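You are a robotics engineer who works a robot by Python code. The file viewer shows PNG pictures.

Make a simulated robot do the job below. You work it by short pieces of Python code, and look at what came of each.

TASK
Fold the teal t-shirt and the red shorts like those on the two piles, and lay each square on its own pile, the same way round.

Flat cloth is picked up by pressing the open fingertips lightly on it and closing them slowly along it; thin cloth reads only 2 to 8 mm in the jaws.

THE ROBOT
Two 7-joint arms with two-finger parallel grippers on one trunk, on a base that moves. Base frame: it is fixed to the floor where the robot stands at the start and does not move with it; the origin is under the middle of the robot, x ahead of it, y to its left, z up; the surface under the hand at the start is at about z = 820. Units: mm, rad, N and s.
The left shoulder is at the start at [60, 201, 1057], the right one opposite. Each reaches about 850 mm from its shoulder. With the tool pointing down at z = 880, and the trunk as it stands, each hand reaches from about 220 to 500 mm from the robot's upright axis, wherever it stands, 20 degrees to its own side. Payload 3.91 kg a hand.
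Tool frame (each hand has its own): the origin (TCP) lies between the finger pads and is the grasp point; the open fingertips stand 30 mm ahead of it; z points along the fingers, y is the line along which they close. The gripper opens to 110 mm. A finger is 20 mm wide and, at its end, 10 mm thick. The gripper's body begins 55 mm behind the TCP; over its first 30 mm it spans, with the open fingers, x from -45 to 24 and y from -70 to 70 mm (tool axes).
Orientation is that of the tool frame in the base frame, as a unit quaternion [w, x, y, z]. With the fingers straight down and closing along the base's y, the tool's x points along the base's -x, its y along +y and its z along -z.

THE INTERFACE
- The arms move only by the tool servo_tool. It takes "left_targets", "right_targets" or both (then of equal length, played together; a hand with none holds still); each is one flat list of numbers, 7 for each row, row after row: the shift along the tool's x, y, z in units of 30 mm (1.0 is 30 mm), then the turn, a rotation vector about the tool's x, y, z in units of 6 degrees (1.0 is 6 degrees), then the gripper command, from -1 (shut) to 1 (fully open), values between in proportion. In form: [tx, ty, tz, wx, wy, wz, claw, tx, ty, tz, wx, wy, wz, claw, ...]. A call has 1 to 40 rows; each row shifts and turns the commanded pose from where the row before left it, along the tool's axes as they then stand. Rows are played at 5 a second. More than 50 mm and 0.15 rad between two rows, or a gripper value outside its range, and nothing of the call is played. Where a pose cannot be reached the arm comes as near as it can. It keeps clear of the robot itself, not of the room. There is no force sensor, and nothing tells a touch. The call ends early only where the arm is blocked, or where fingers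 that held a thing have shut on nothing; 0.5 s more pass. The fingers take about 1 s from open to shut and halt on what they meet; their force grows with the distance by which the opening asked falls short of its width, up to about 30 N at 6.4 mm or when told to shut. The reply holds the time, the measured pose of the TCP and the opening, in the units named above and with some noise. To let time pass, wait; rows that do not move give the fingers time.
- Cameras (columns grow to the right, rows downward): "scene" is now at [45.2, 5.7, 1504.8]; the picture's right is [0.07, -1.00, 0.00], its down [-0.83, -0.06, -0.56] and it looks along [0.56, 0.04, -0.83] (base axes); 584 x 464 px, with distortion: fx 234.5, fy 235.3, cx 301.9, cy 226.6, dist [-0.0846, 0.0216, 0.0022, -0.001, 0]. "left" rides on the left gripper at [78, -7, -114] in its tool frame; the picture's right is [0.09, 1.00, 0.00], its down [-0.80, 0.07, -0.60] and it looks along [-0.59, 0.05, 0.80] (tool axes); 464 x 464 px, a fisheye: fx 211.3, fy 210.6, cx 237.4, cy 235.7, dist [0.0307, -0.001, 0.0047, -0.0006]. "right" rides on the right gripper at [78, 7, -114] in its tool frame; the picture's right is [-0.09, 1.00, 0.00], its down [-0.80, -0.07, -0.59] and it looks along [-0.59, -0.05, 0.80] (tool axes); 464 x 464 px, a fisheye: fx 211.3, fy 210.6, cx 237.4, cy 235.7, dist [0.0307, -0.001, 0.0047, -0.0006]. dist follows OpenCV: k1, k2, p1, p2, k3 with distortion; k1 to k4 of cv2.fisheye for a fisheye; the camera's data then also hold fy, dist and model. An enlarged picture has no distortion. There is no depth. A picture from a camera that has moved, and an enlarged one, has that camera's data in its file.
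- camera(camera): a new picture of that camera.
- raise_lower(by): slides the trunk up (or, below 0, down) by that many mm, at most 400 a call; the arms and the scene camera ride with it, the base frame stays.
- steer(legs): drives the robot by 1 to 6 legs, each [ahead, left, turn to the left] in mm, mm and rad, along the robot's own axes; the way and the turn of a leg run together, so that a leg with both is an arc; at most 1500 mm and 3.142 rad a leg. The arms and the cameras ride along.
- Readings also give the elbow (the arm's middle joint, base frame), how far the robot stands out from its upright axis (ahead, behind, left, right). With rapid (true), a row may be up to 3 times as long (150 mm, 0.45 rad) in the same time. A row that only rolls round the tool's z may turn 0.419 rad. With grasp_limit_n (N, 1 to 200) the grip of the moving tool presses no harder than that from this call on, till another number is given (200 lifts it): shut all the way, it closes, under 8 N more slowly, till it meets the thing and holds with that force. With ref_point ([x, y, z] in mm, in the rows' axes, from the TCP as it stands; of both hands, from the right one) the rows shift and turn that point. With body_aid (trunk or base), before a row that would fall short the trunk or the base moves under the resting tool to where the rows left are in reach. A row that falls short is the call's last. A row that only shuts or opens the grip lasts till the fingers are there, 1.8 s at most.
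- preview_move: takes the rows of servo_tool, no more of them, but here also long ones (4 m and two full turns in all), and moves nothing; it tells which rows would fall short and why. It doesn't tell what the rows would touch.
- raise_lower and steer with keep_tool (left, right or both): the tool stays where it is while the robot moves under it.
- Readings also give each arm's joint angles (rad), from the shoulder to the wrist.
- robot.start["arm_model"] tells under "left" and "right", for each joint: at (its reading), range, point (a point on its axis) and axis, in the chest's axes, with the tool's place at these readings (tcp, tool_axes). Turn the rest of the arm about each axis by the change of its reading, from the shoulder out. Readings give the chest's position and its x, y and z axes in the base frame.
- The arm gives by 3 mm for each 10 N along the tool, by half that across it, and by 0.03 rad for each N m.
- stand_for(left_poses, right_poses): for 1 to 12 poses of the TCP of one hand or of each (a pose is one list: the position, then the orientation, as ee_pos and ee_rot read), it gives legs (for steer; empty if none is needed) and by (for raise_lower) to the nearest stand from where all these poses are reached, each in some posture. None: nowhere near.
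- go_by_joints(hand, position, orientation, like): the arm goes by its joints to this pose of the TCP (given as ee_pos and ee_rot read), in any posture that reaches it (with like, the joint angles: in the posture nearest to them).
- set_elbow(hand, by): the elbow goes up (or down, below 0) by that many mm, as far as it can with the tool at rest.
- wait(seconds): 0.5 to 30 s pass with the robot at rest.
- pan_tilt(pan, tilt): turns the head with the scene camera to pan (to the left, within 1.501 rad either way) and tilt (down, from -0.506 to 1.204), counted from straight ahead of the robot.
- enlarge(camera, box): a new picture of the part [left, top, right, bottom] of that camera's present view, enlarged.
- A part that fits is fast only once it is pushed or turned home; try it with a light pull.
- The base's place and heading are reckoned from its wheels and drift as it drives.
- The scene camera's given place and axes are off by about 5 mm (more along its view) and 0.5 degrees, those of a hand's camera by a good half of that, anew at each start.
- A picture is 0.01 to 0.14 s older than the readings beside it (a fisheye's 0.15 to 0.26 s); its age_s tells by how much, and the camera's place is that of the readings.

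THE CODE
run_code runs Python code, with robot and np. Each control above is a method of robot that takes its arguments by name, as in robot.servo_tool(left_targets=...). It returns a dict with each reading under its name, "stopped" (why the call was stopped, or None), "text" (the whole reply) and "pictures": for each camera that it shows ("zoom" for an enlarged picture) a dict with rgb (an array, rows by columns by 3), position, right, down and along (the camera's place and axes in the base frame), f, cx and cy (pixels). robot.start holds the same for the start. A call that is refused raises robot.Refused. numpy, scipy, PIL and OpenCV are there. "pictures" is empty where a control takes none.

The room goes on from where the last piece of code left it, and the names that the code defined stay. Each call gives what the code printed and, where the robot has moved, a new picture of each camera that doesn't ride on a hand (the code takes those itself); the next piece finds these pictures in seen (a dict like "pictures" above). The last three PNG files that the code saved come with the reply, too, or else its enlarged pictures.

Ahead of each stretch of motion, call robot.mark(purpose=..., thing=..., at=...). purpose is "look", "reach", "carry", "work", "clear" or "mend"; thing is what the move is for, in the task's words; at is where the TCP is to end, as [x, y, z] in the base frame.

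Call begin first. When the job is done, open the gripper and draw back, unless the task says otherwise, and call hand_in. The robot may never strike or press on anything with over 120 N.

Request:
begin()

```text
The code runs in /workdir/runs/start0.
t: 0.0
left_ee_pos: [410.1, 285.0, 1074.6]
left_ee_rot: [-0.001, 0.0, 1.0, -0.001]
left_gripper_width: 110.0
left_joint angles: [0.003, 0.152, -0.002, 1.73, -0.365, 1.278, 0.105]
left_elbow: [111.0, 316.0, 1371.0]
right_ee_pos: [418.5, -153.8, 1074.8]
right_ee_rot: [-0.001, -0.001, 1.0, 0.0]
right_gripper_width: 110.0
right_joint angles: [-0.166, 0.284, 0.197, 1.723, -0.398, 1.29, 0.499]
right_elbow: [154.0, -298.0, 1367.0]
trunk travel left (down, up): [-501.0, 89.0]
robot x, y, heading: [1.7, 0.0, -0.0]
stands out: [470.0, 290.0, 380.0, 370.0]
chest position: [1.6, 0.3, 1056.7]
chest axes: [[1.0, 0.0, -0.0015], [0.0, 1.0, -0.0002], [0.0015, 0.0002, 1.0]]
head pan, tilt: [0.073, 0.974]
at 0 s; pictures: scene
```

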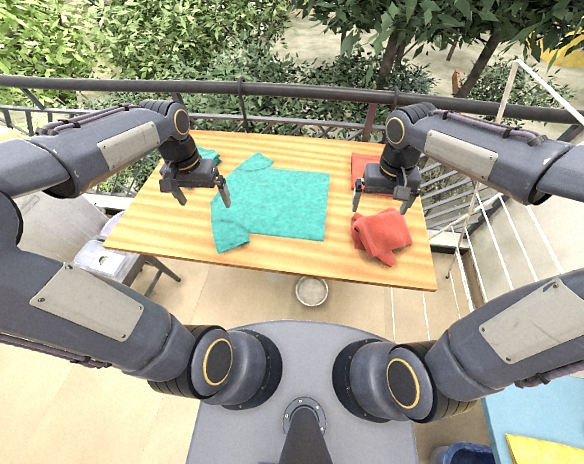

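```python
from PIL import Image
import cv2, json
print(robot.start.keys())
print({k:(v if k!='rgb' else v.shape) for k,v in robot.start['pictures']['scene'].items()})
z=robot.enlarge(camera='scene',box=[90,110,450,310])
Image.fromarray(z['pictures']['zoom']['rgb']).save('z0.png')
print({k:(v if k!='rgb' else v.shape) for k,v in z['pictures']['zoom'].items()})
l=robot.camera(camera='left'); r=robot.camera(camera='right')
Image.fromarray(l['pictures']['left']['rgb']).resize((928,928),Image.LANCZOS).save('l0.png')
Image.fromarray(r['pictures']['right']['rgb']).resize((928,928),Image.LANCZOS).save('r0.png')
print({k:(v if k!='rgb' else v.shape) for k,v in l['pictures']['left'].items()})
print(robot.start['arm_model'])
```

```text
dict_keys(['stopped', 'text', 't', 'left_ee_pos', 'left_ee_rot', 'left_gripper_width', 'left_joint angles', 'left_elbow', 'right_ee_pos', 'right_ee_rot', 'right_gripper_width', 'right_joint angles', 'right_elbow', 'trunk travel left (down, up)', 'robot x, y, heading', 'stands out', 'chest position', 'chest axes', 'head pan, tilt', 'pictures', 'arm_model'])
{'position': array([  45.2,    5.7, 1504.8]), 'right': array([ 7.350e-02, -9.973e-01,  1.000e-04]), 'down': array([-0.826 , -0.0609, -0.5604]), 'along': array([ 0.5589,  0.0411, -0.8282]), 'f': 234.5, 'cx': 301.9, 'cy': 226.6, 'fy': 235.3, 'dist': array([-0.0846,  0.0216,  0.0022, -0.001 ,  0.    ]), 'model': 'radial', 'age_s': 0.111, 'rgb': (464, 584, 3)}
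{'position': array([  45.2,    5.7, 1504.8]), 'right': array([ 7.350e-02, -9.973e-01,  1.000e-04]), 'down': array([-0.826 , -0.0609, -0.5604]), 'along': array([ 0.5589,  0.0411, -0.8282]), 'f': 356.1, 'cx': 346.0, 'cy': 259.7, 'age_s': 0.111, 'rgb': (462, 584, 3)}
{'position': array([ 330.9,  278.3, 1188. ]), 'right': array([-0.0879,  0.9962, -0.0012]), 'down': array([0.8023, 0.0715, 0.5927]), 'along': array([ 0.5905,  0.0511, -0.8055]), 'f': 211.3, 'cx': 237.4, 'cy': 235.7, 'fy': 210.6, 'dist': array([ 0.0307, -0.001 ,  0.0047, -0.0006]), 'model': 'fisheye', 'age_s': 0.176, 'rgb': (464, 464, 3)}
{'left': {'at': [0.00349, 0.15237, -0.00175, 1.7291, -0.3653, 1.27706, 0.10402], 'range': [[-2.25147, 2.25147], [-1.46608, 2.05949], [-2.56563, 2.56563], [0.03491, 2.6529], [-2.86234, 2.86234], [-2.00713, 2.00713], [-3.00197, 3.00197]], 'point': [[58.6, 146.0, -150.8], [58.4, 201.2, 0.4], [73.7, 235.5, 94.5], [109.3, 315.8, 314.2], [204.4, 305.8, 285.5], [406.5, 284.6, 224.5], [406.6, 284.6, 154.5]], 'axis': [[-0.0014, 0.3427, 0.9395], [-0.003, 0.9394, -0.3427], [-0.1504, -0.3392, -0.9286], [-0.0048, 0.9395, -0.3424], [-0.9525, 0.1, 0.2876], [0.1043, 0.9945, -0.0002], [-0.002, 0.0005, 1.0]], 'slides': [False, False, False, False, False, False, False], 'tcp': [406.9, 284.5, 19.5], 'tool_axes': [[-1.0, 0.0005, -0.002], [0.0005, 1.0, -0.0004], [0.002, -0.0005, -1.0]]}, 'right': {'at': [-0.16633, 0.28519, 0.19757, 1.72281, -0.39863, 1.29015, 0.49934], 'range': [[-2.25147, 2.25147], [-1.46608, 2.05949], [-2.56563, 2.56563], [0.03491, 2.6529], [-2.86234, 2.86234], [-2.00713, 2.00713], [-3.00197, 3.00197]], 'point': [[58.6, -146.4, -150.9], [58.4, -201.7, 0.3], [86.4, -230.6, 93.3], [151.7, -298.2, 310.5], [236.0, -252.1, 283.0], [414.9, -154.3, 224.5], [415.1, -154.3, 154.5]], 'axis':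 [[0.0014, 0.3431, -0.9393], [-0.166, 0.9263, 0.3381], [0.2761, -0.2855, 0.9177], [-0.3486, 0.8601, 0.3725], [0.8436, 0.4611, -0.2754], [-0.4798, 0.8774, -0.0007], [0.0018, 0.0002, -1.0]], 'slides': [False, False, False, False, False, False, False], 'tcp': [415.3, -154.3, 19.5], 'tool_axes': [[-1.0, -0.0012, -0.0018], [-0.0012, 1.0, 0.0002], [0.0018, 0.0002, -1.0]]}}
at 0 s; pictures: z0.png, l0.png, r0.png
```

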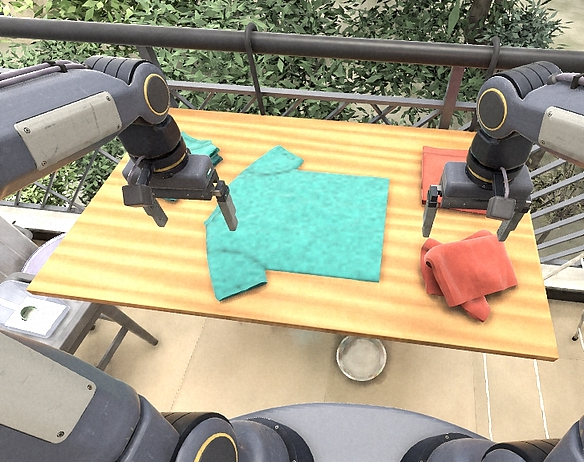

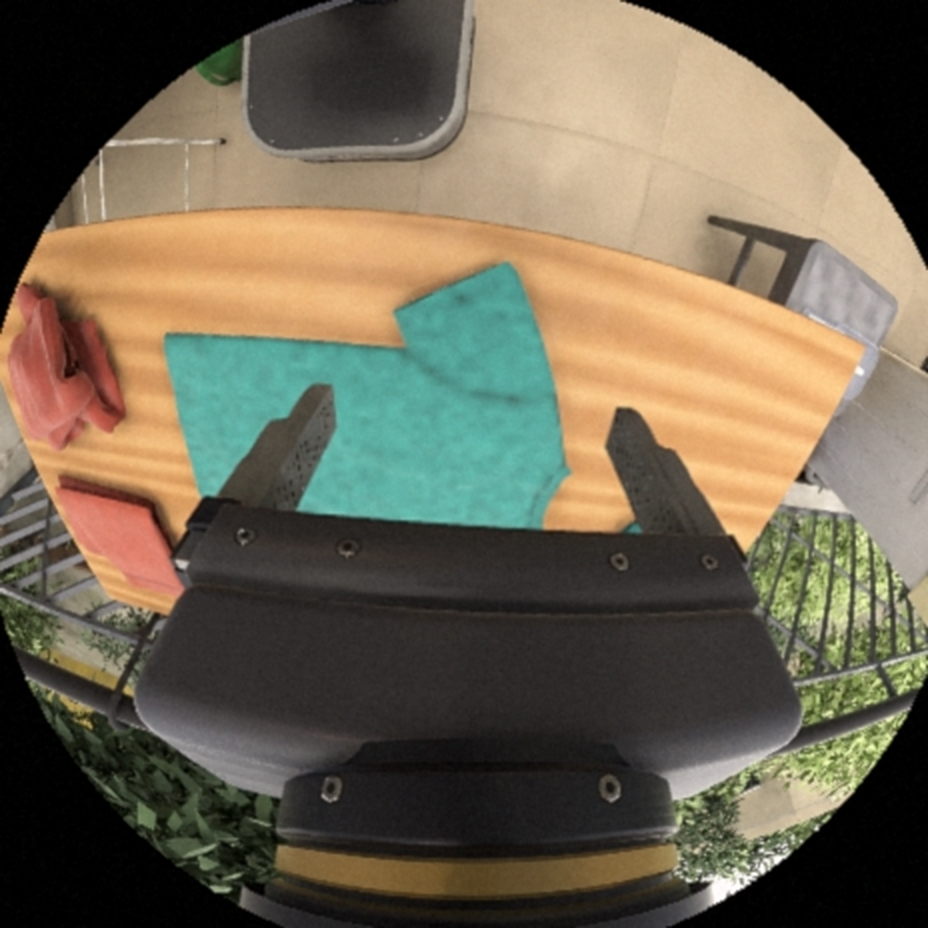

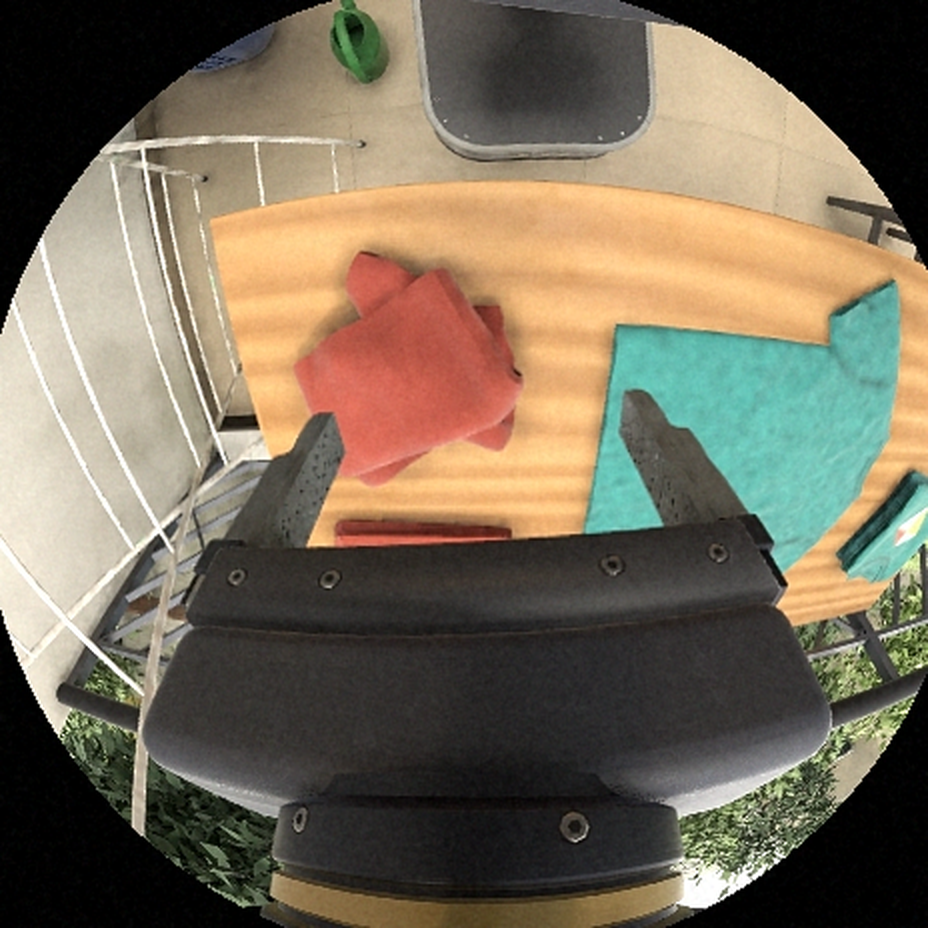

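```python
from scipy.spatial.transform import Rotation as Rot
def proj(c,P):
    P=np.asarray(P,float); d=P-c['position']
    X=d@c['right'];Y=d@c['down'];Z=d@c['along']
    f=c['f'];fy=c.get('fy',f);m=c.get('model')
    if m=='fisheye':
        r=np.hypot(X,Y);th=np.arctan2(r,Z);k=c['dist']
        td=th*(1+k[0]*th**2+k[1]*th**4+k[2]*th**6+k[3]*th**8)
        s=td/np.maximum(r,1e-9);x=X*s;y=Y*s
    else:
        Z=np.maximum(Z,1e-3);x=X/Z;y=Y/Z
        if m=='radial':
            k1,k2,p1,p2,k3=c['dist'];r2=x*x+y*y;g=1+k1*r2+k2*r2*r2+k3*r2**3
            x,y=x*g+2*p1*x*y+p2*(r2+2*x*x),y*g+p1*(r2+2*y*y)+2*p2*x*y
    return np.stack([f*x+c['cx'],fy*y+c['cy']],-1)
def ray(c,u,v):
    f=c['f'];fy=c.get('fy',f);m=c.get('model')
    K=np.array([[f,0,c['cx']],[0,fy,c['cy']],[0,0,1.]])
    if m=='fisheye':
        x=(u-c['cx'])/f;y=(v-c['cy'])/fy;td=np.hypot(x,y);th=td;k=c['dist']
        for i in range(20): th=td/(1+k[0]*th**2+k[1]*th**4+k[2]*th**6+k[3]*th**8)
        d=np.array([np.sin(th)*x/td,np.sin(th)*y/td,np.cos(th)])
    elif m=='radial':
        p=cv2.undistortPoints(np.array([[[u,v]]],float),K,np.array(c['dist'],float))[0,0];d=np.array([p[0],p[1],1])
    else: d=np.array([(u-c['cx'])/f,(v-c['cy'])/fy,1])
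    d=d[0]*c['right']+d[1]*c['down']+d[2]*c['along'];return d/np.linalg.norm(d)
def hit(c,u,v,z=820):
    d=ray(c,u,v);return c['position']+d*(z-c['position'][2])/d[2]
def tri(obs):
    A=np.zeros((3,3));b=np.zeros(3)
    for c,u,v in obs:
        d=ray(c,u,v);M=np.eye(3)-np.outer(d,d);A+=M;b+=M@c['position']
    p=np.linalg.solve(A,b)
    return p,[np.linalg.norm(np.cross(p-c['position'],ray(c,u,v))) for c,u,v in obs]
def top(c,xr=(200,900),yr=(-450,750),s=1.0,z=820,grid=50,name=None):
    xs=np.arange(xr[1],xr[0],-1/s);ys=np.arange(yr[1],yr[0],-1/s)
    X,Y=np.meshgrid(xs,ys,indexing='ij');P=np.stack([X,Y,np.full_like(X,z)],-1)
    uv=proj(c,P).astype(np.float32)
    im=cv2.remap(np.ascontiguousarray(c['rgb']),uv[...,0],uv[...,1],cv2.INTER_CUBIC)
    if grid:
        o=im.copy()
        for x in range(int(np.ceil(xr[0]/grid))*grid,xr[1],grid):
            r=int(round((xr[1]-x)*s));cv2.line(o,(0,r),(im.shape[1],r),(0,0,0),1)
        for y in range(int(np.ceil(yr[0]/grid))*grid,yr[1],grid):
            q=int(round((yr[1]-y)*s));cv2.line(o,(q,0),(q,im.shape[0]),(0,0,0),1)
        im=cv2.addWeighted(im,.8,o,.2,0)
        for x in range(int(np.ceil(xr[0]/grid))*grid,xr[1],grid):
            cv2.putText(im,str(x),(0,int((xr[1]-x)*s)+4),0,.38,(0,0,160),1,cv2.LINE_AA)
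        for y in range(int(np.ceil(yr[0]/grid))*grid,yr[1],grid):
            cv2.putText(im,str(y),(int((yr[1]-y)*s)-13,11),0,.38,(0,0,160),1,cv2.LINE_AA)
    if name: Image.fromarray(im).save(name)
    return im
def zoom(box,cam='scene',name=None,k=1):
    c=robot.enlarge(camera=cam,box=[int(b) for b in box])['pictures']['zoom']
    if name:
        im=Image.fromarray(c['rgb']); im.resize((int(im.width*k),int(im.height*k)),Image.LANCZOS).save(name)
    return c
Z0=z['pictures']['zoom'];L0=l['pictures']['left'];R0=r['pictures']['right']
top(Z0,name='t0.png')
za=zoom([140,130,240,210],name='za.png',k=1.5)
zb=zoom([335,140,435,280],name='zb.png',k=1.8)
```

```text
at 0 s; pictures: t0.png, za.png, zb.png
```

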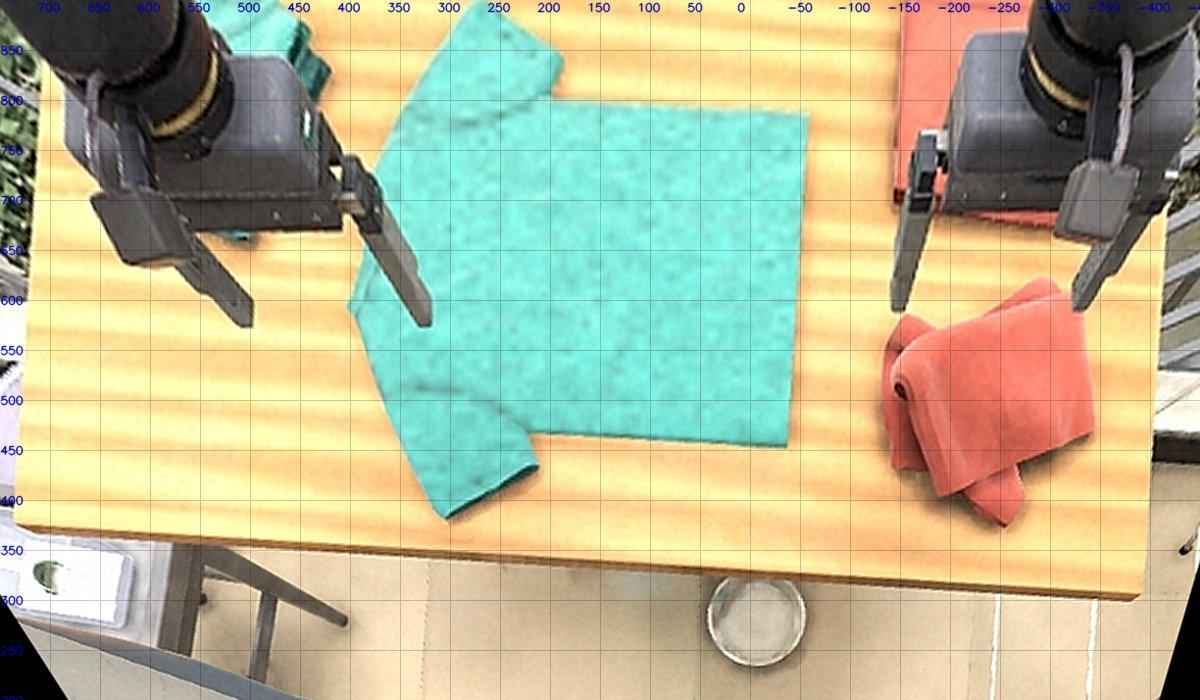

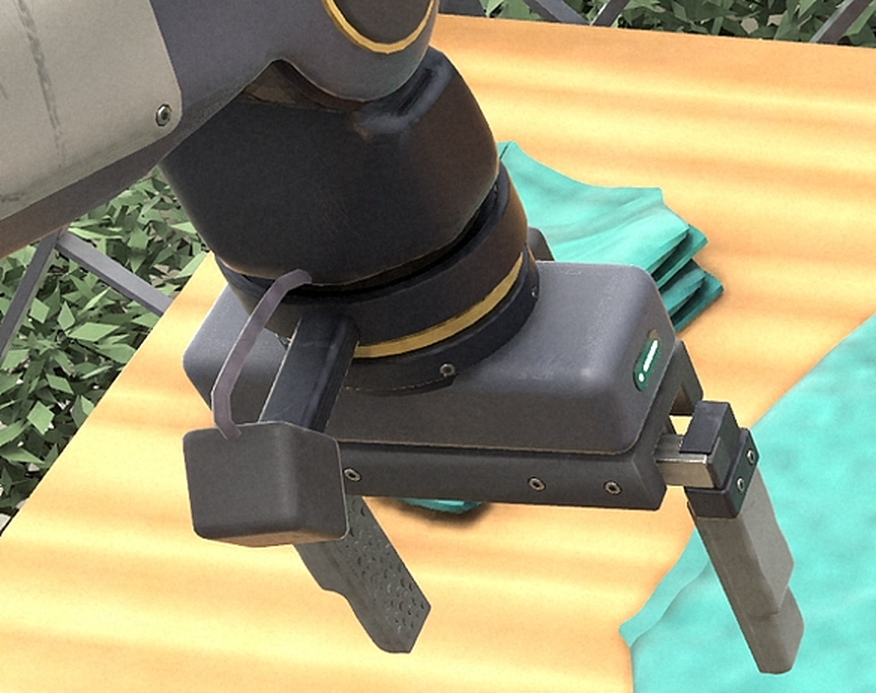

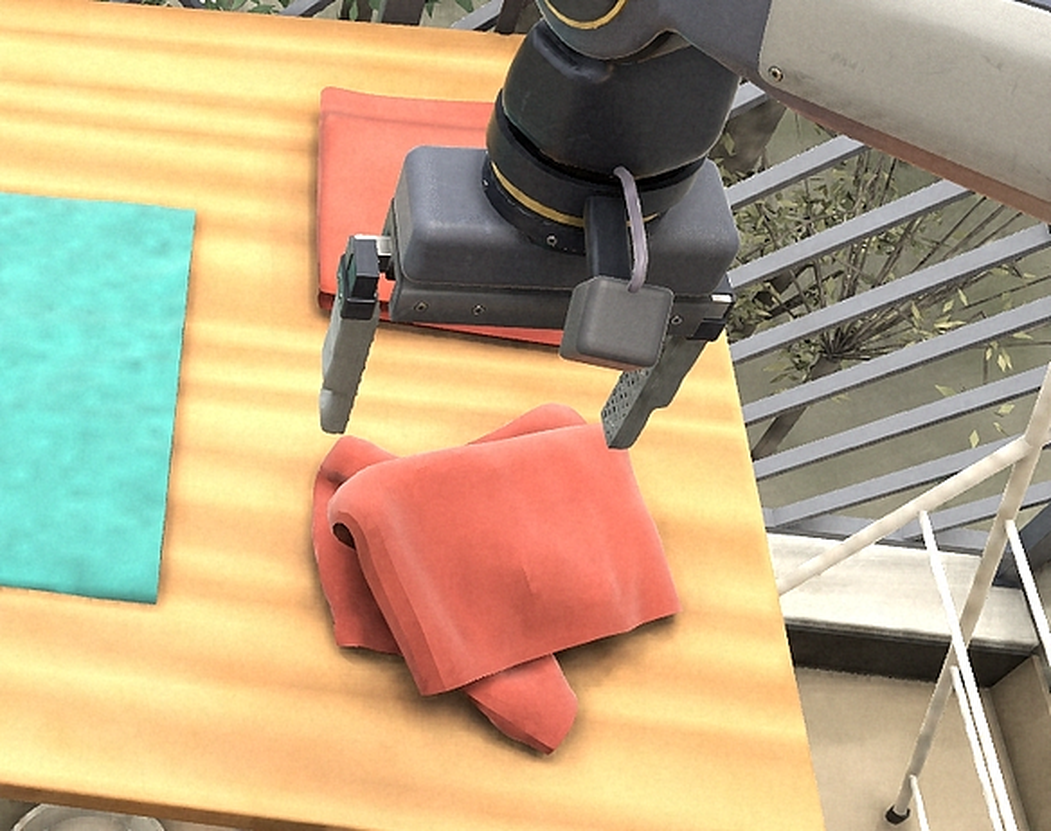

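```python
zr=zoom([400,220,464,310],cam='right',name='zr.png',k=1.8)
zl=zoom([15,220,105,310],cam='left',name='zl.png',k=1.8)
zl2=zoom([0,130,90,235],cam='left',name='zl2.png',k=1.8)
```

```text
at 0 s; pictures: zr.png, zl.png, zl2.png
```

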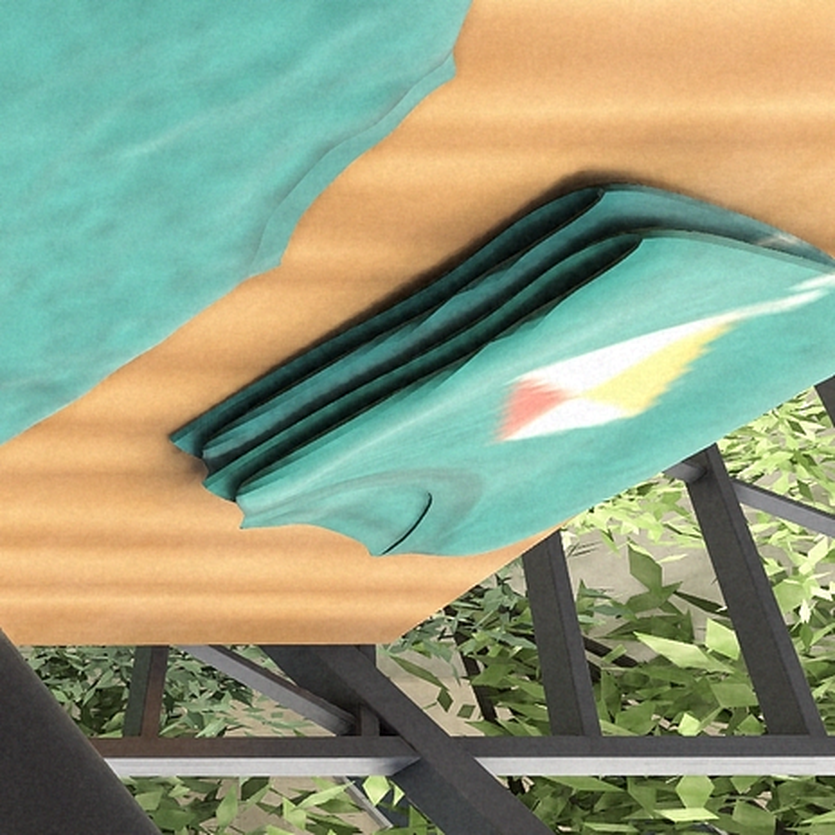

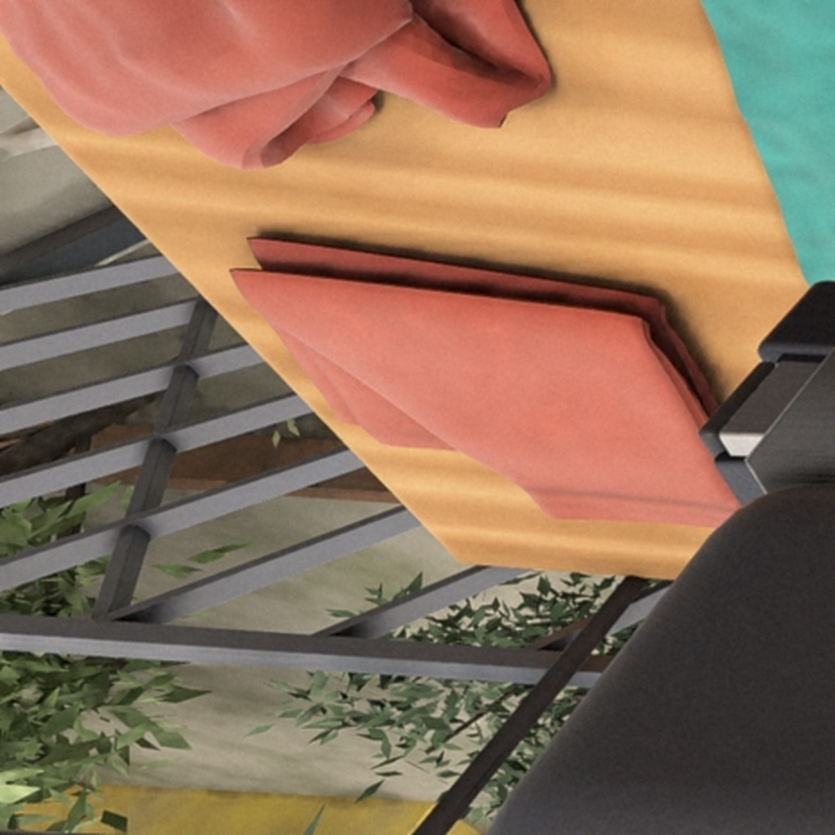

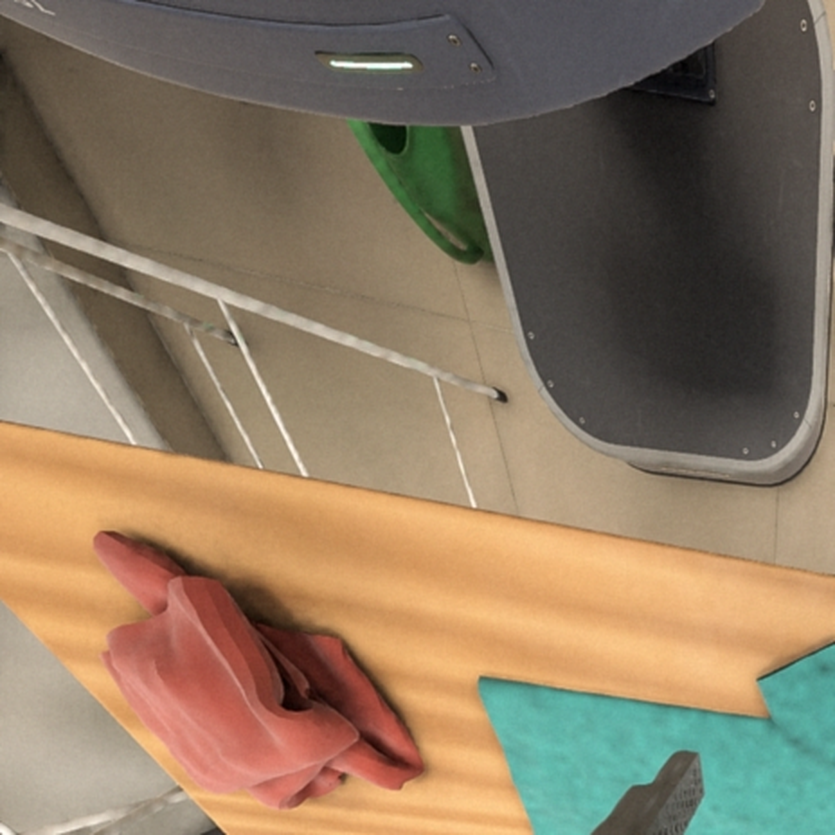

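```python
S0=robot.start['pictures']['scene']
# triangulate hem near corner, sleeve corner
print('hem near',tri([(Z0,380.5,281.5),(L0,166/2,334/2),(R0,616/2,324/2)]))
print('sleeve cuff',tri([(Z0,266.5,282),(L0,394/2,312/2),(R0,831/2,317/2)]))
print('table corner R',tri([(Z0,557,358),(R0,211/2,219/2)]))
print('table corner L',tri([(Z0,28,290),(L0,863/2,346/2)]))
print('bowl',hit(S0,311,291,30),hit(S0,311,306,30))
print('base front',hit(R0,540/2,150/2,250),hit(L0,350/2,155/2,250), tri([(R0,540/2,150/2),(L0,350/2,152/2)]))
print('base corners',tri([(R0,460/2,148/2),(L0,268/2,147/2)]),tri([(R0,620/2,146/2),(L0,440/2,145/2)]))
print('chest front',[hit(S0,300,321,zz) for zz in (850,900,950,1000)])
top(L0,xr=(250,1000),name='t1.png');top(R0,xr=(250,1000),name='t2.png')
top(S0,xr=(250,1100),name='t0.png')
```

```text
hem near (array([452.2454254 , -34.39895293, 823.86393756]), [np.float64(6.670069911145005), np.float64(3.1362559709157116), np.float64(5.000215030348728)])
sleeve cuff (array([431.66897273, 214.17792994, 829.15276855]), [np.float64(5.032386444185535), np.float64(3.042636139447905), np.float64(4.654079775186213)])
table corner R (array([ 309.06047311, -391.82783642,  810.03167642]), [np.float64(2.6449396676960437), np.float64(2.6449396676960384)])
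table corner L (array([378.7308866 , 736.06935178, 817.22624932]), [np.float64(2.2670608720282988), np.float64(2.267060872028588)])
bowl [547.63507578 -16.26405021  30.        ] [451.961067   -21.43419146  30.        ]
base front [239.64751171  -8.05540689 250.        ] [239.63647262  13.31922781 250.        ] (array([231.14535102,  -0.73179371, 200.69486753]), [np.float64(3.169752479762092), np.float64(3.1697524797620917)])
base corners (array([ 217.75606395, -167.50590308,  258.34935542]), [np.float64(8.834677170982747), np.float64(8.83467717098275)]) (array([211.3100637 , 189.70753439, 160.17256778]), [np.float64(5.308802395393475), np.float64(5.30880239539347)])
chest front [array([183.77491163,  20.8462121 , 850.        ]), array([173.19344312,  19.68965955, 900.        ]), array([162.61197461,  18.53310701, 950.        ]), array([ 152.03050609,   17.37655447, 1000.        ])]
at 0 s; pictures: t1.png, t2.png, t0.png
```

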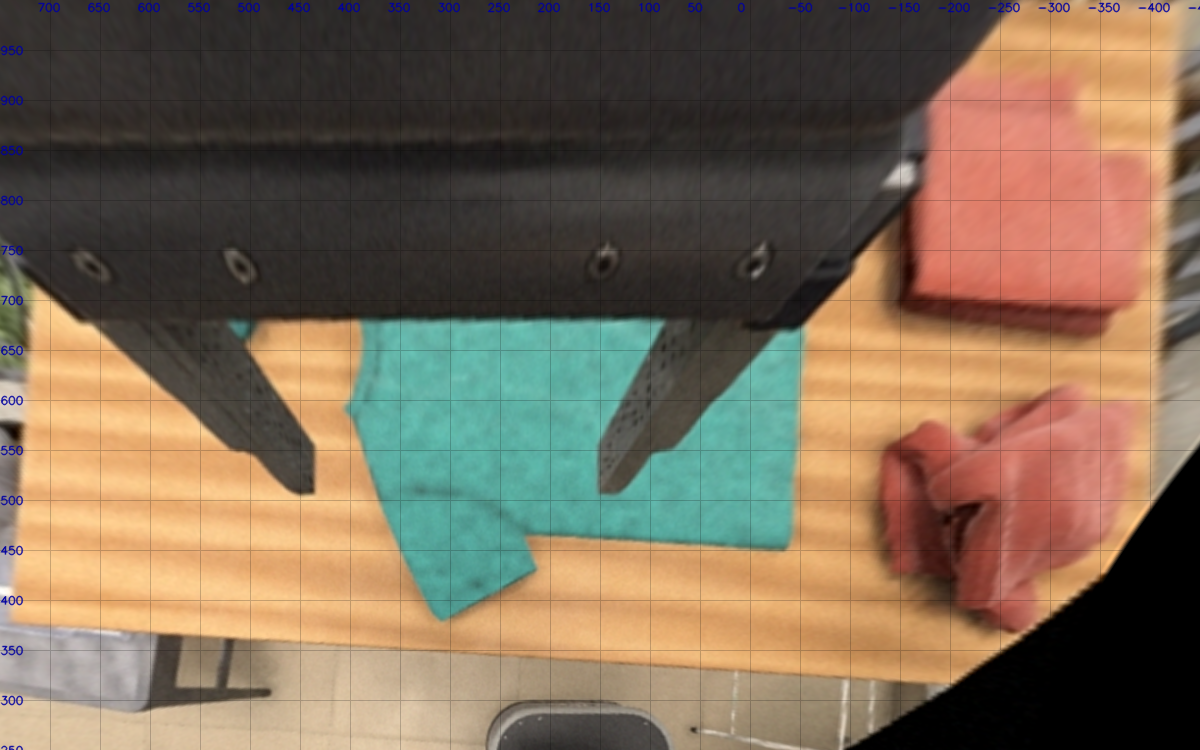

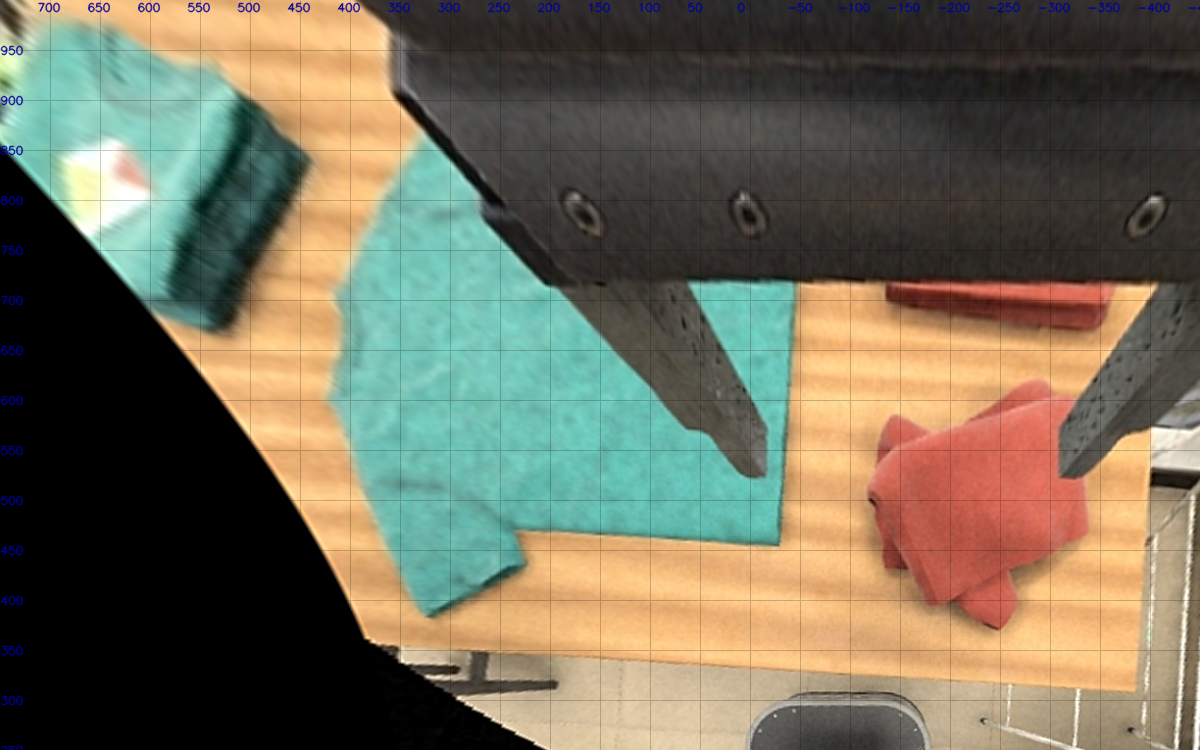

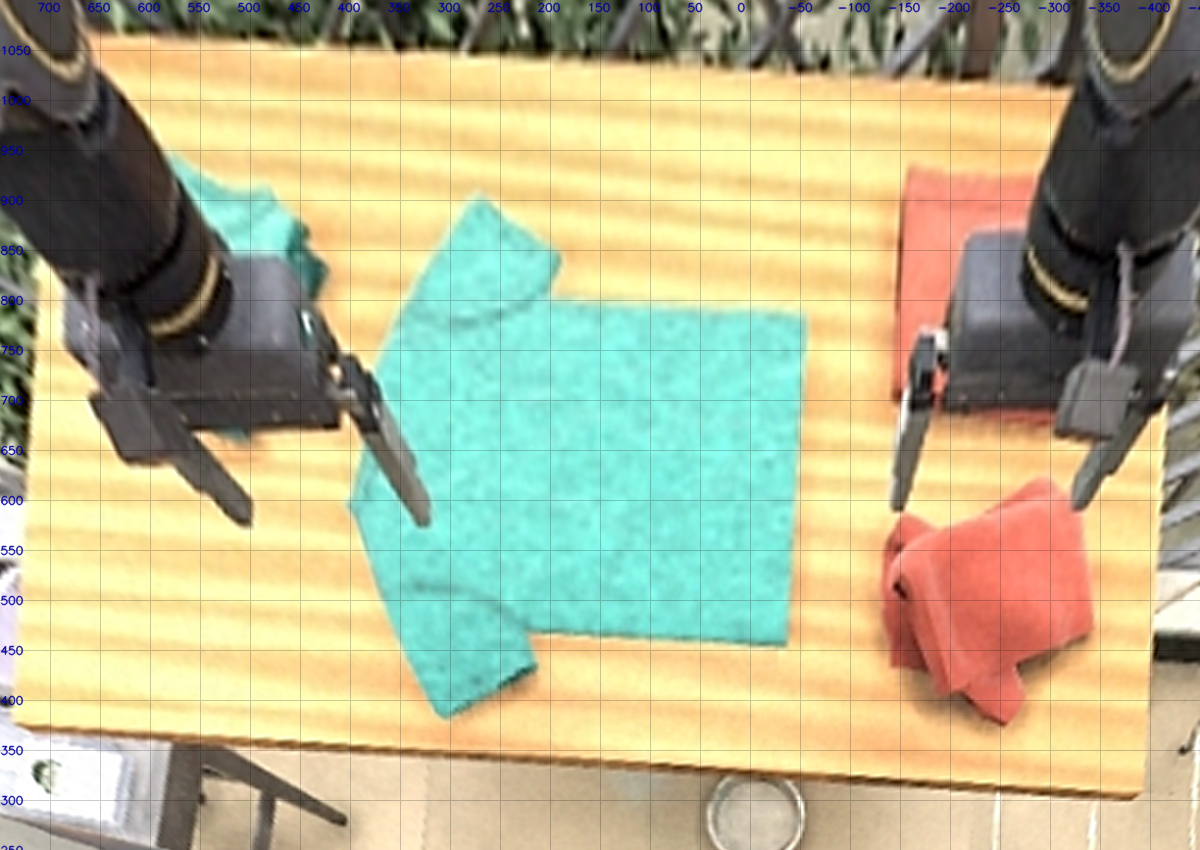

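```python
from scipy.optimize import least_squares
AM=robot.start['arm_model']
def fk(h,q,full=False):
    m=AM[h];R=np.eye(3);t=np.zeros(3);pts=[]
    for i in range(7):
        a=np.array(m['axis'][i]);a=a/np.linalg.norm(a);p=np.array(m['point'][i])
        pts.append(R@p+t)
        Ri=Rot.from_rotvec(a*(q[i]-m['at'][i])).as_matrix()
        t=R@(p-Ri@p)+t;R=R@Ri
    P=R@np.array(m['tcp'])+t;A=R@np.array(m['tool_axes']).T
    return (P,A,pts) if full else (P,A)
def ik(h,P,A,q0=None,margin=.05):
    m=AM[h];rg=np.array(m['range']);q0=np.array(m['at']) if q0 is None else np.array(q0)
    q0=np.clip(q0,rg[:,0]+margin+1e-4,rg[:,1]-margin-1e-4)
    def f(q):
        p,a=fk(h,q);return np.r_[p-P,200*Rot.from_matrix(a@A.T).as_rotvec(),0.5*(q-q0)]
    s=least_squares(f,q0,bounds=(rg[:,0]+margin,rg[:,1]-margin),max_nfev=60)
    return s.x,np.linalg.norm(s.fun[:6])
DOWN=np.diag([-1.,1,-1])
def ori(yaw=0,tilt=0,tdir=0):
    # yaw deg about base z; fingers lean by tilt deg toward azimuth tdir
    ax=np.array([np.sin(np.radians(tdir)),-np.cos(np.radians(tdir)),0])
    return Rot.from_rotvec(ax*np.radians(tilt)).as_matrix()@Rot.from_euler('z',yaw,degrees=True).as_matrix()@DOWN
print(ori(0,30,0)[:,2])
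for cz in (1146,1057,950,850):
  for tilt in (0,20,40):
    out=[]
    for y in (0,200,400):
        ok=[x for x in range(200,900,25) if ik('left',np.array([x,y,850-cz]),ori(0,tilt,0))[1]<2]
        out.append((y,min(ok),max(ok)) if ok else None)
    print(cz,tilt,out)
```

```text
[ 0.5        0.        -0.8660254]
1146 0 [(0, 200, 650), (200, 225, 700), (400, 200, 650)]
1146 20 [(0, 200, 725), (200, 275, 750), (400, 200, 725)]
1146 40 [(0, 200, 775), (200, 300, 825), (400, 200, 775)]
1057 0 [(0, 200, 675), (200, 250, 700), (400, 200, 675)]
1057 20 [(0, 200, 725), (200, 300, 775), (400, 200, 725)]
1057 40 [(0, 200, 800), (200, 375, 825), (400, 200, 800)]
950 0 [(0, 200, 650), (200, 200, 700), (400, 200, 650)]
950 20 [(0, 200, 725), (200, 275, 750), (400, 200, 725)]
950 40 [(0, 200, 800), (200, 375, 825), (400, 200, 800)]
850 0 [(0, 200, 625), (200, 200, 675), (400, 200, 625)]
850 20 [(0, 200, 700), (200, 200, 750), (400, 200, 700)]
850 40 [(0, 200, 775), (200, 275, 800), (400, 200, 775)]
at 0 s; pictures: none, as the robot has not moved
```

```python
def qR(q): return Rot.from_quat([q[1],q[2],q[3],q[0]]).as_matrix()
def Rq(R):
    x,y,z,w=Rot.from_matrix(R).as_quat();return [float(w),float(x),float(y),float(z)]
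ST=robot.start
def pose(h): return np.array(ST[h+'_ee_pos'],float),qR(ST[h+'_ee_rot'])
def rows(p0,R0_,seq):
    out=[];p=np.array(p0,float);R=R0_
    for P,A,g in seq:
        P=np.array(P,float)
        out+=list(R.T@(P-p)/30)+list(np.degrees(Rot.from_matrix(R.T@A).as_rotvec())/6)+[float(np.clip(g/55-1,-1,1))]
        p=P;R=A
    return [float(v) for v in out]
for x in (550,620,680,720):
    p,R=pose('left')
    r_=robot.preview_move(left_targets=rows(p,R,[([x,250,850],ori(),110)]))
    print(x,r_['text'][:500])
p,R=pose('left')
r_=robot.preview_move(left_targets=rows(p,R,[([760,250,850],ori(0,30,0),110)]))
print(r_)
print(robot.stand_for(left_poses=[[850,280,850]+Rq(ori())],right_poses=[[780,-40,850]+Rq(ori())]))
```

```text
550 every row is in reach
620 every row is in reach
680 every row is in reach
720 left hand would fall short: row 1 (row 1: joint 4 at its end (1 is at the shoulder); short by 13.0 mm and 0.0 rad; no clear posture reaches the last pose from here; it does with the base 100.0 mm ahead and 0.0 to the left; it does with the tool turned by [0.367, -0.367, 0.0] rad about the base axes; with body_aid the robot looks for a place from which the rows are in reach)
{'stopped': None, 'text': 'every row is in reach', 'every row is in reach': '', 'pictures': {}}
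{'stopped': None, 'text': 'legs: [[300.0, 375.0, 0.0], [0.0, 0.0, -0.262]]\nby: -200.0', 'legs': [[300.0, 375.0, 0.0], [0.0, 0.0, -0.262]], 'by': -200.0, 'pictures': {}}
at 0 s; pictures: scene
```

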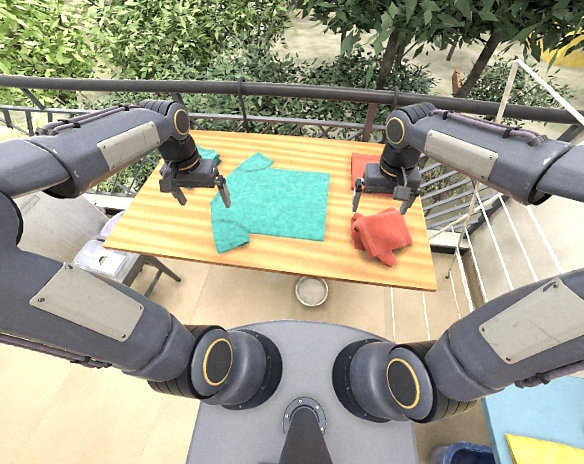

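```python
print('chair foot',hit(L0,712/2,219/2,0),hit(R0,830/2,201/2,0),hit(S0,179,279,0))
print('rack foot',hit(L0,223/2,141/2,0),hit(R0,362/2,144/2,0))
print('can',hit(R0,385/2,60/2,100))
print('bowl',[hit(S0,u,v,40).round() for u,v in ((311,307),(295,291),(328,291),(311,277))])
a=zoom([130,0,300,100],cam='left',name='za.png',k=1.5)
b=zoom([180,0,350,100],cam='right',name='zb.png',k=1.5)
c=zoom([50,170,250,340],name='zc.png',k=1.5)
```

```text
chair foot [254.98033086 944.68569689   0.        ] [262.15577793 968.41943764   0.        ] [567.28128018 891.4217143    0.        ]
rack foot [ 138.09632703 -433.85056236    0.        ] [ 145.59163523 -421.90569104    0.        ]
can [ -40.77181013 -320.42737352  100.        ]
bowl [array([443., -22.,  40.]), array([537.,  86.,  40.]), array([ 552., -125.,   40.]), array([639., -11.,  40.])]
at 0 s; pictures: za.png, zb.png, zc.png
```

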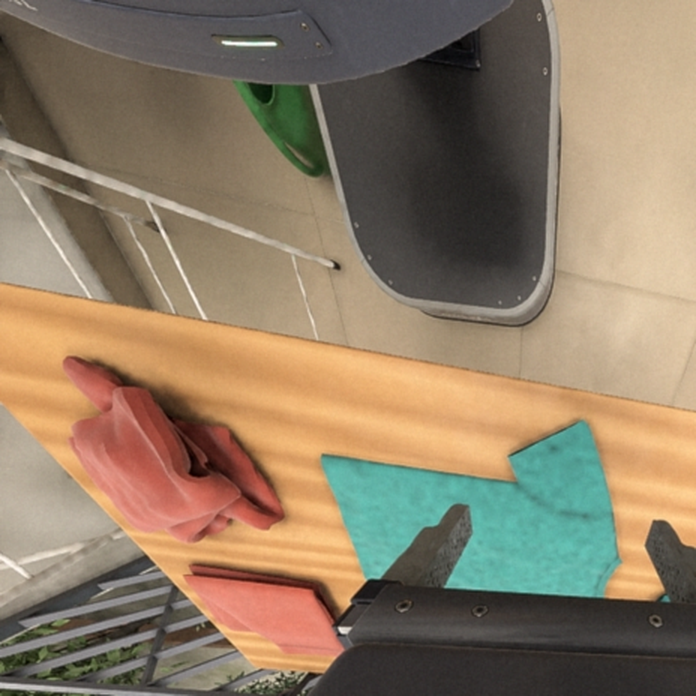

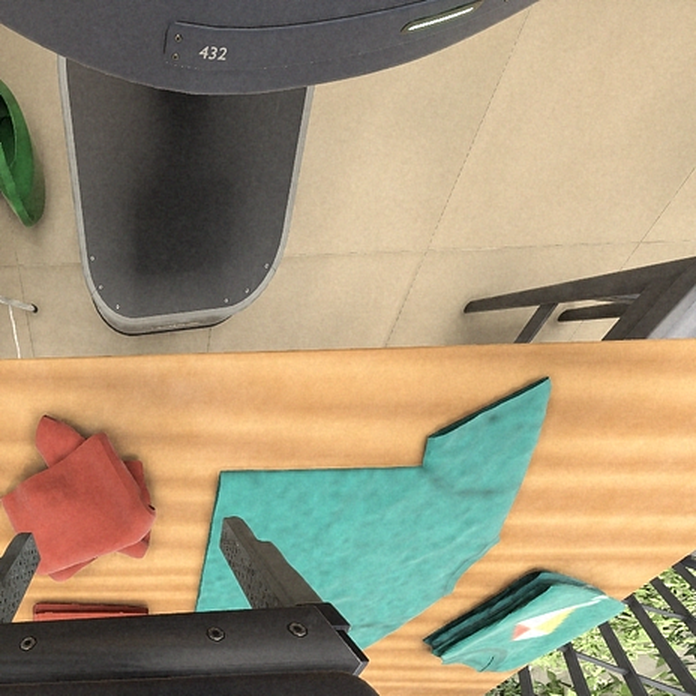

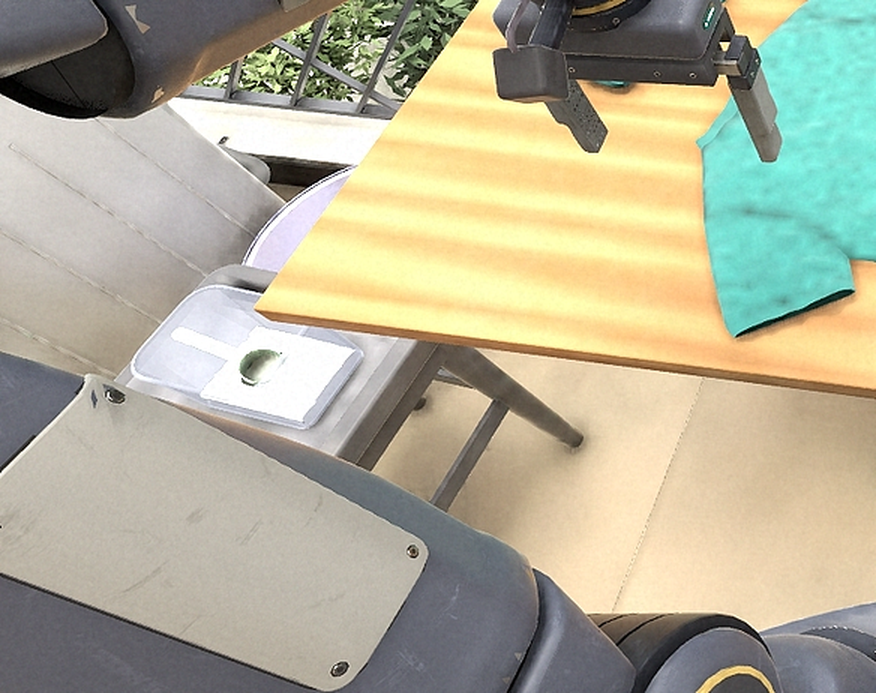

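```python
print('LED',tri([(a,248/1.5,42/1.5),(b,441/1.5,19/1.5)]))
zs=zoom([195,140,345,262],name='za.png',k=1.5)
top(zs,xr=(350,950),yr=(-100,450),s=1.6,z=823,name='t0.png')
zp=zoom([385,215,464,320],cam='right',name='zb.png',k=1.8)
```

```text
LED (array([180.8551677 ,  62.40439664, 854.40364617]), [np.float64(0.8009180541753103), np.float64(0.8009180541753885)])
at 0 s; pictures: za.png, t0.png, zb.png
```

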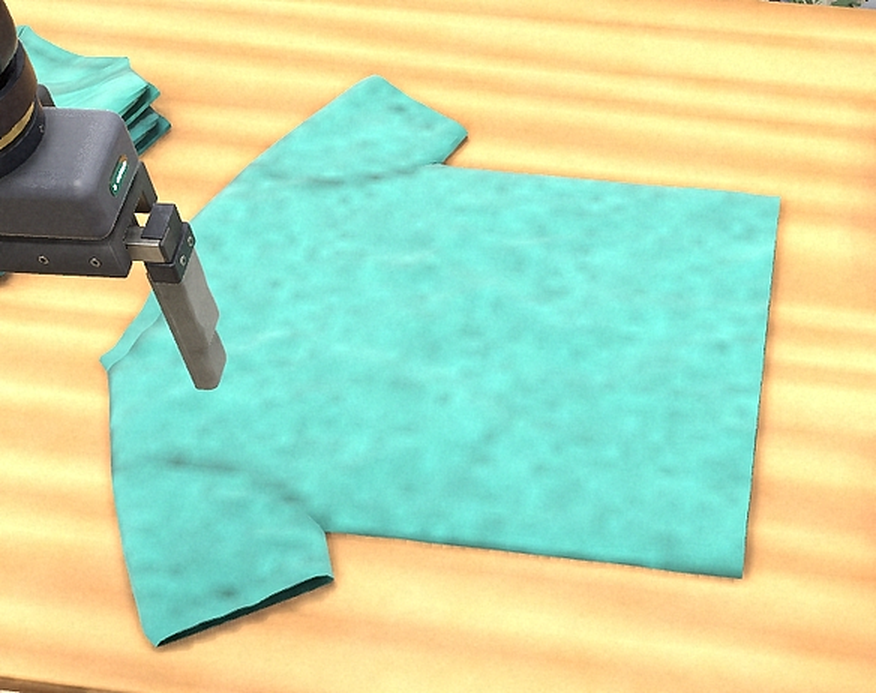

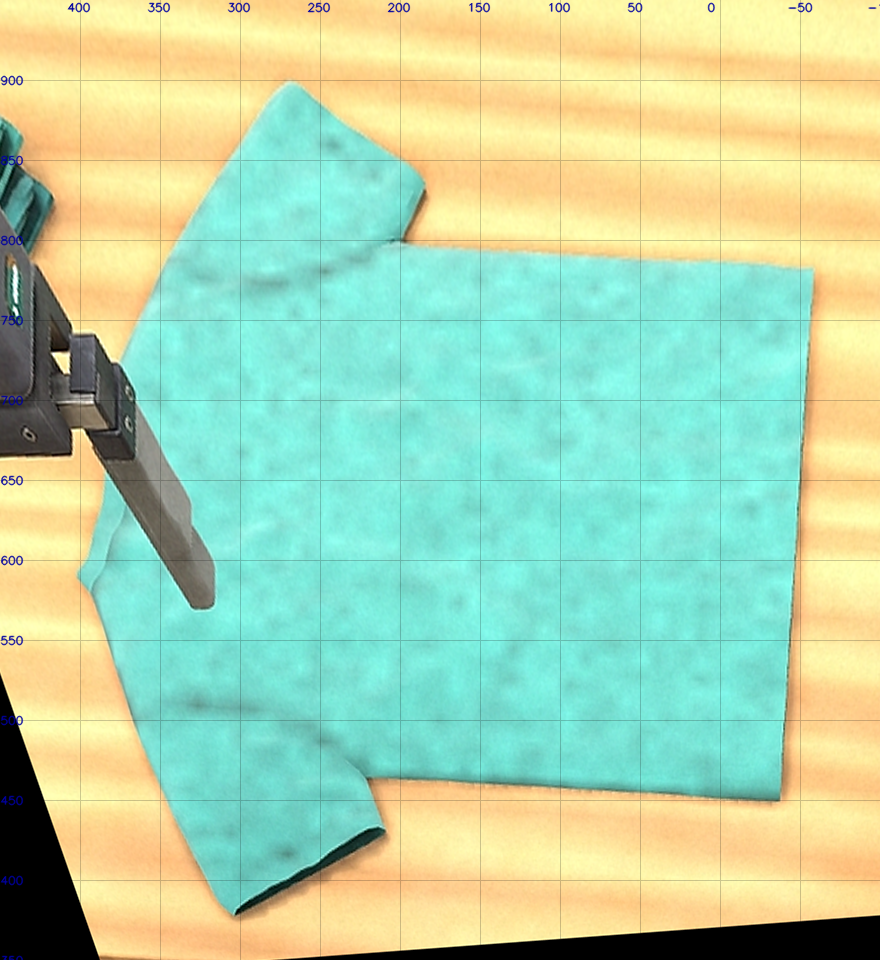

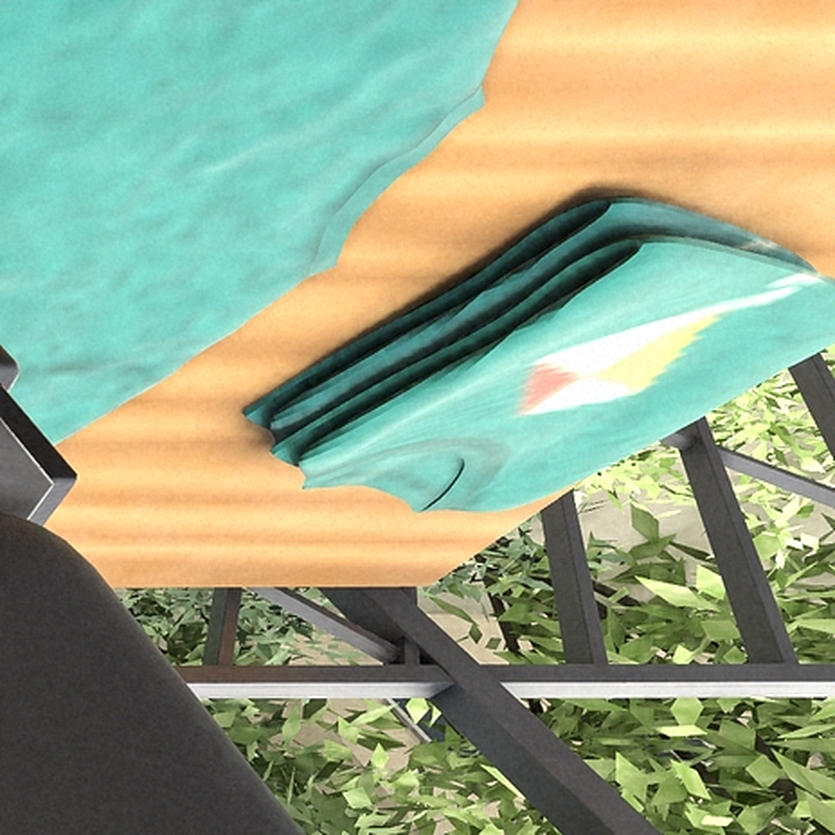

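```python
def upd(r):
    global ST
    if 'left_ee_pos' in r: ST=r
    return r
def show(r=None):
    r=r or ST
    print('t',r.get('t'),'stopped',r.get('stopped'),'base',r.get('robot x, y, heading'),'chest',r.get('chest position'))
    for h in ('left','right'): print(h,r[h+'_ee_pos'],r[h+'_ee_rot'],'w',r[h+'_gripper_width'],'q',r[h+'_joint angles'],'el',r[h+'_elbow'])
robot.mark(purpose='reach',thing='teal t-shirt',at=[395,300,900])
upd(robot.steer(legs=[[105,152,-0.063]]));show()
S1=robot.camera(camera='scene')['pictures']['scene']
top(S1,xr=(250,1100),name='t0.png')
L1=robot.camera(camera='left')['pictures']['left'];R1=robot.camera(camera='right')['pictures']['right']
Image.fromarray(np.hstack([L1['rgb'],R1['rgb']])).resize((1392,696),Image.LANCZOS).save('h.png')
```

```text
t 1.9 stopped None base [109.9, 154.1, -0.071] chest [113.6, 152.9, 1056.7]
left [540.6, 409.5, 1074.2] [-0.002, 0.034, 0.999, -0.001] w 110.0 q [0.003, 0.154, -0.002, 1.728, -0.365, 1.278, 0.103] el [245.0, 460.0, 1371.0]
right [519.2, -28.8, 1074.5] [-0.002, 0.033, 0.999, -0.001] w 110.0 q [-0.168, 0.286, 0.197, 1.723, -0.398, 1.292, 0.499] el [246.0, -155.0, 1367.0]
at 2 s; pictures: scene, t0.png, h.png
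```

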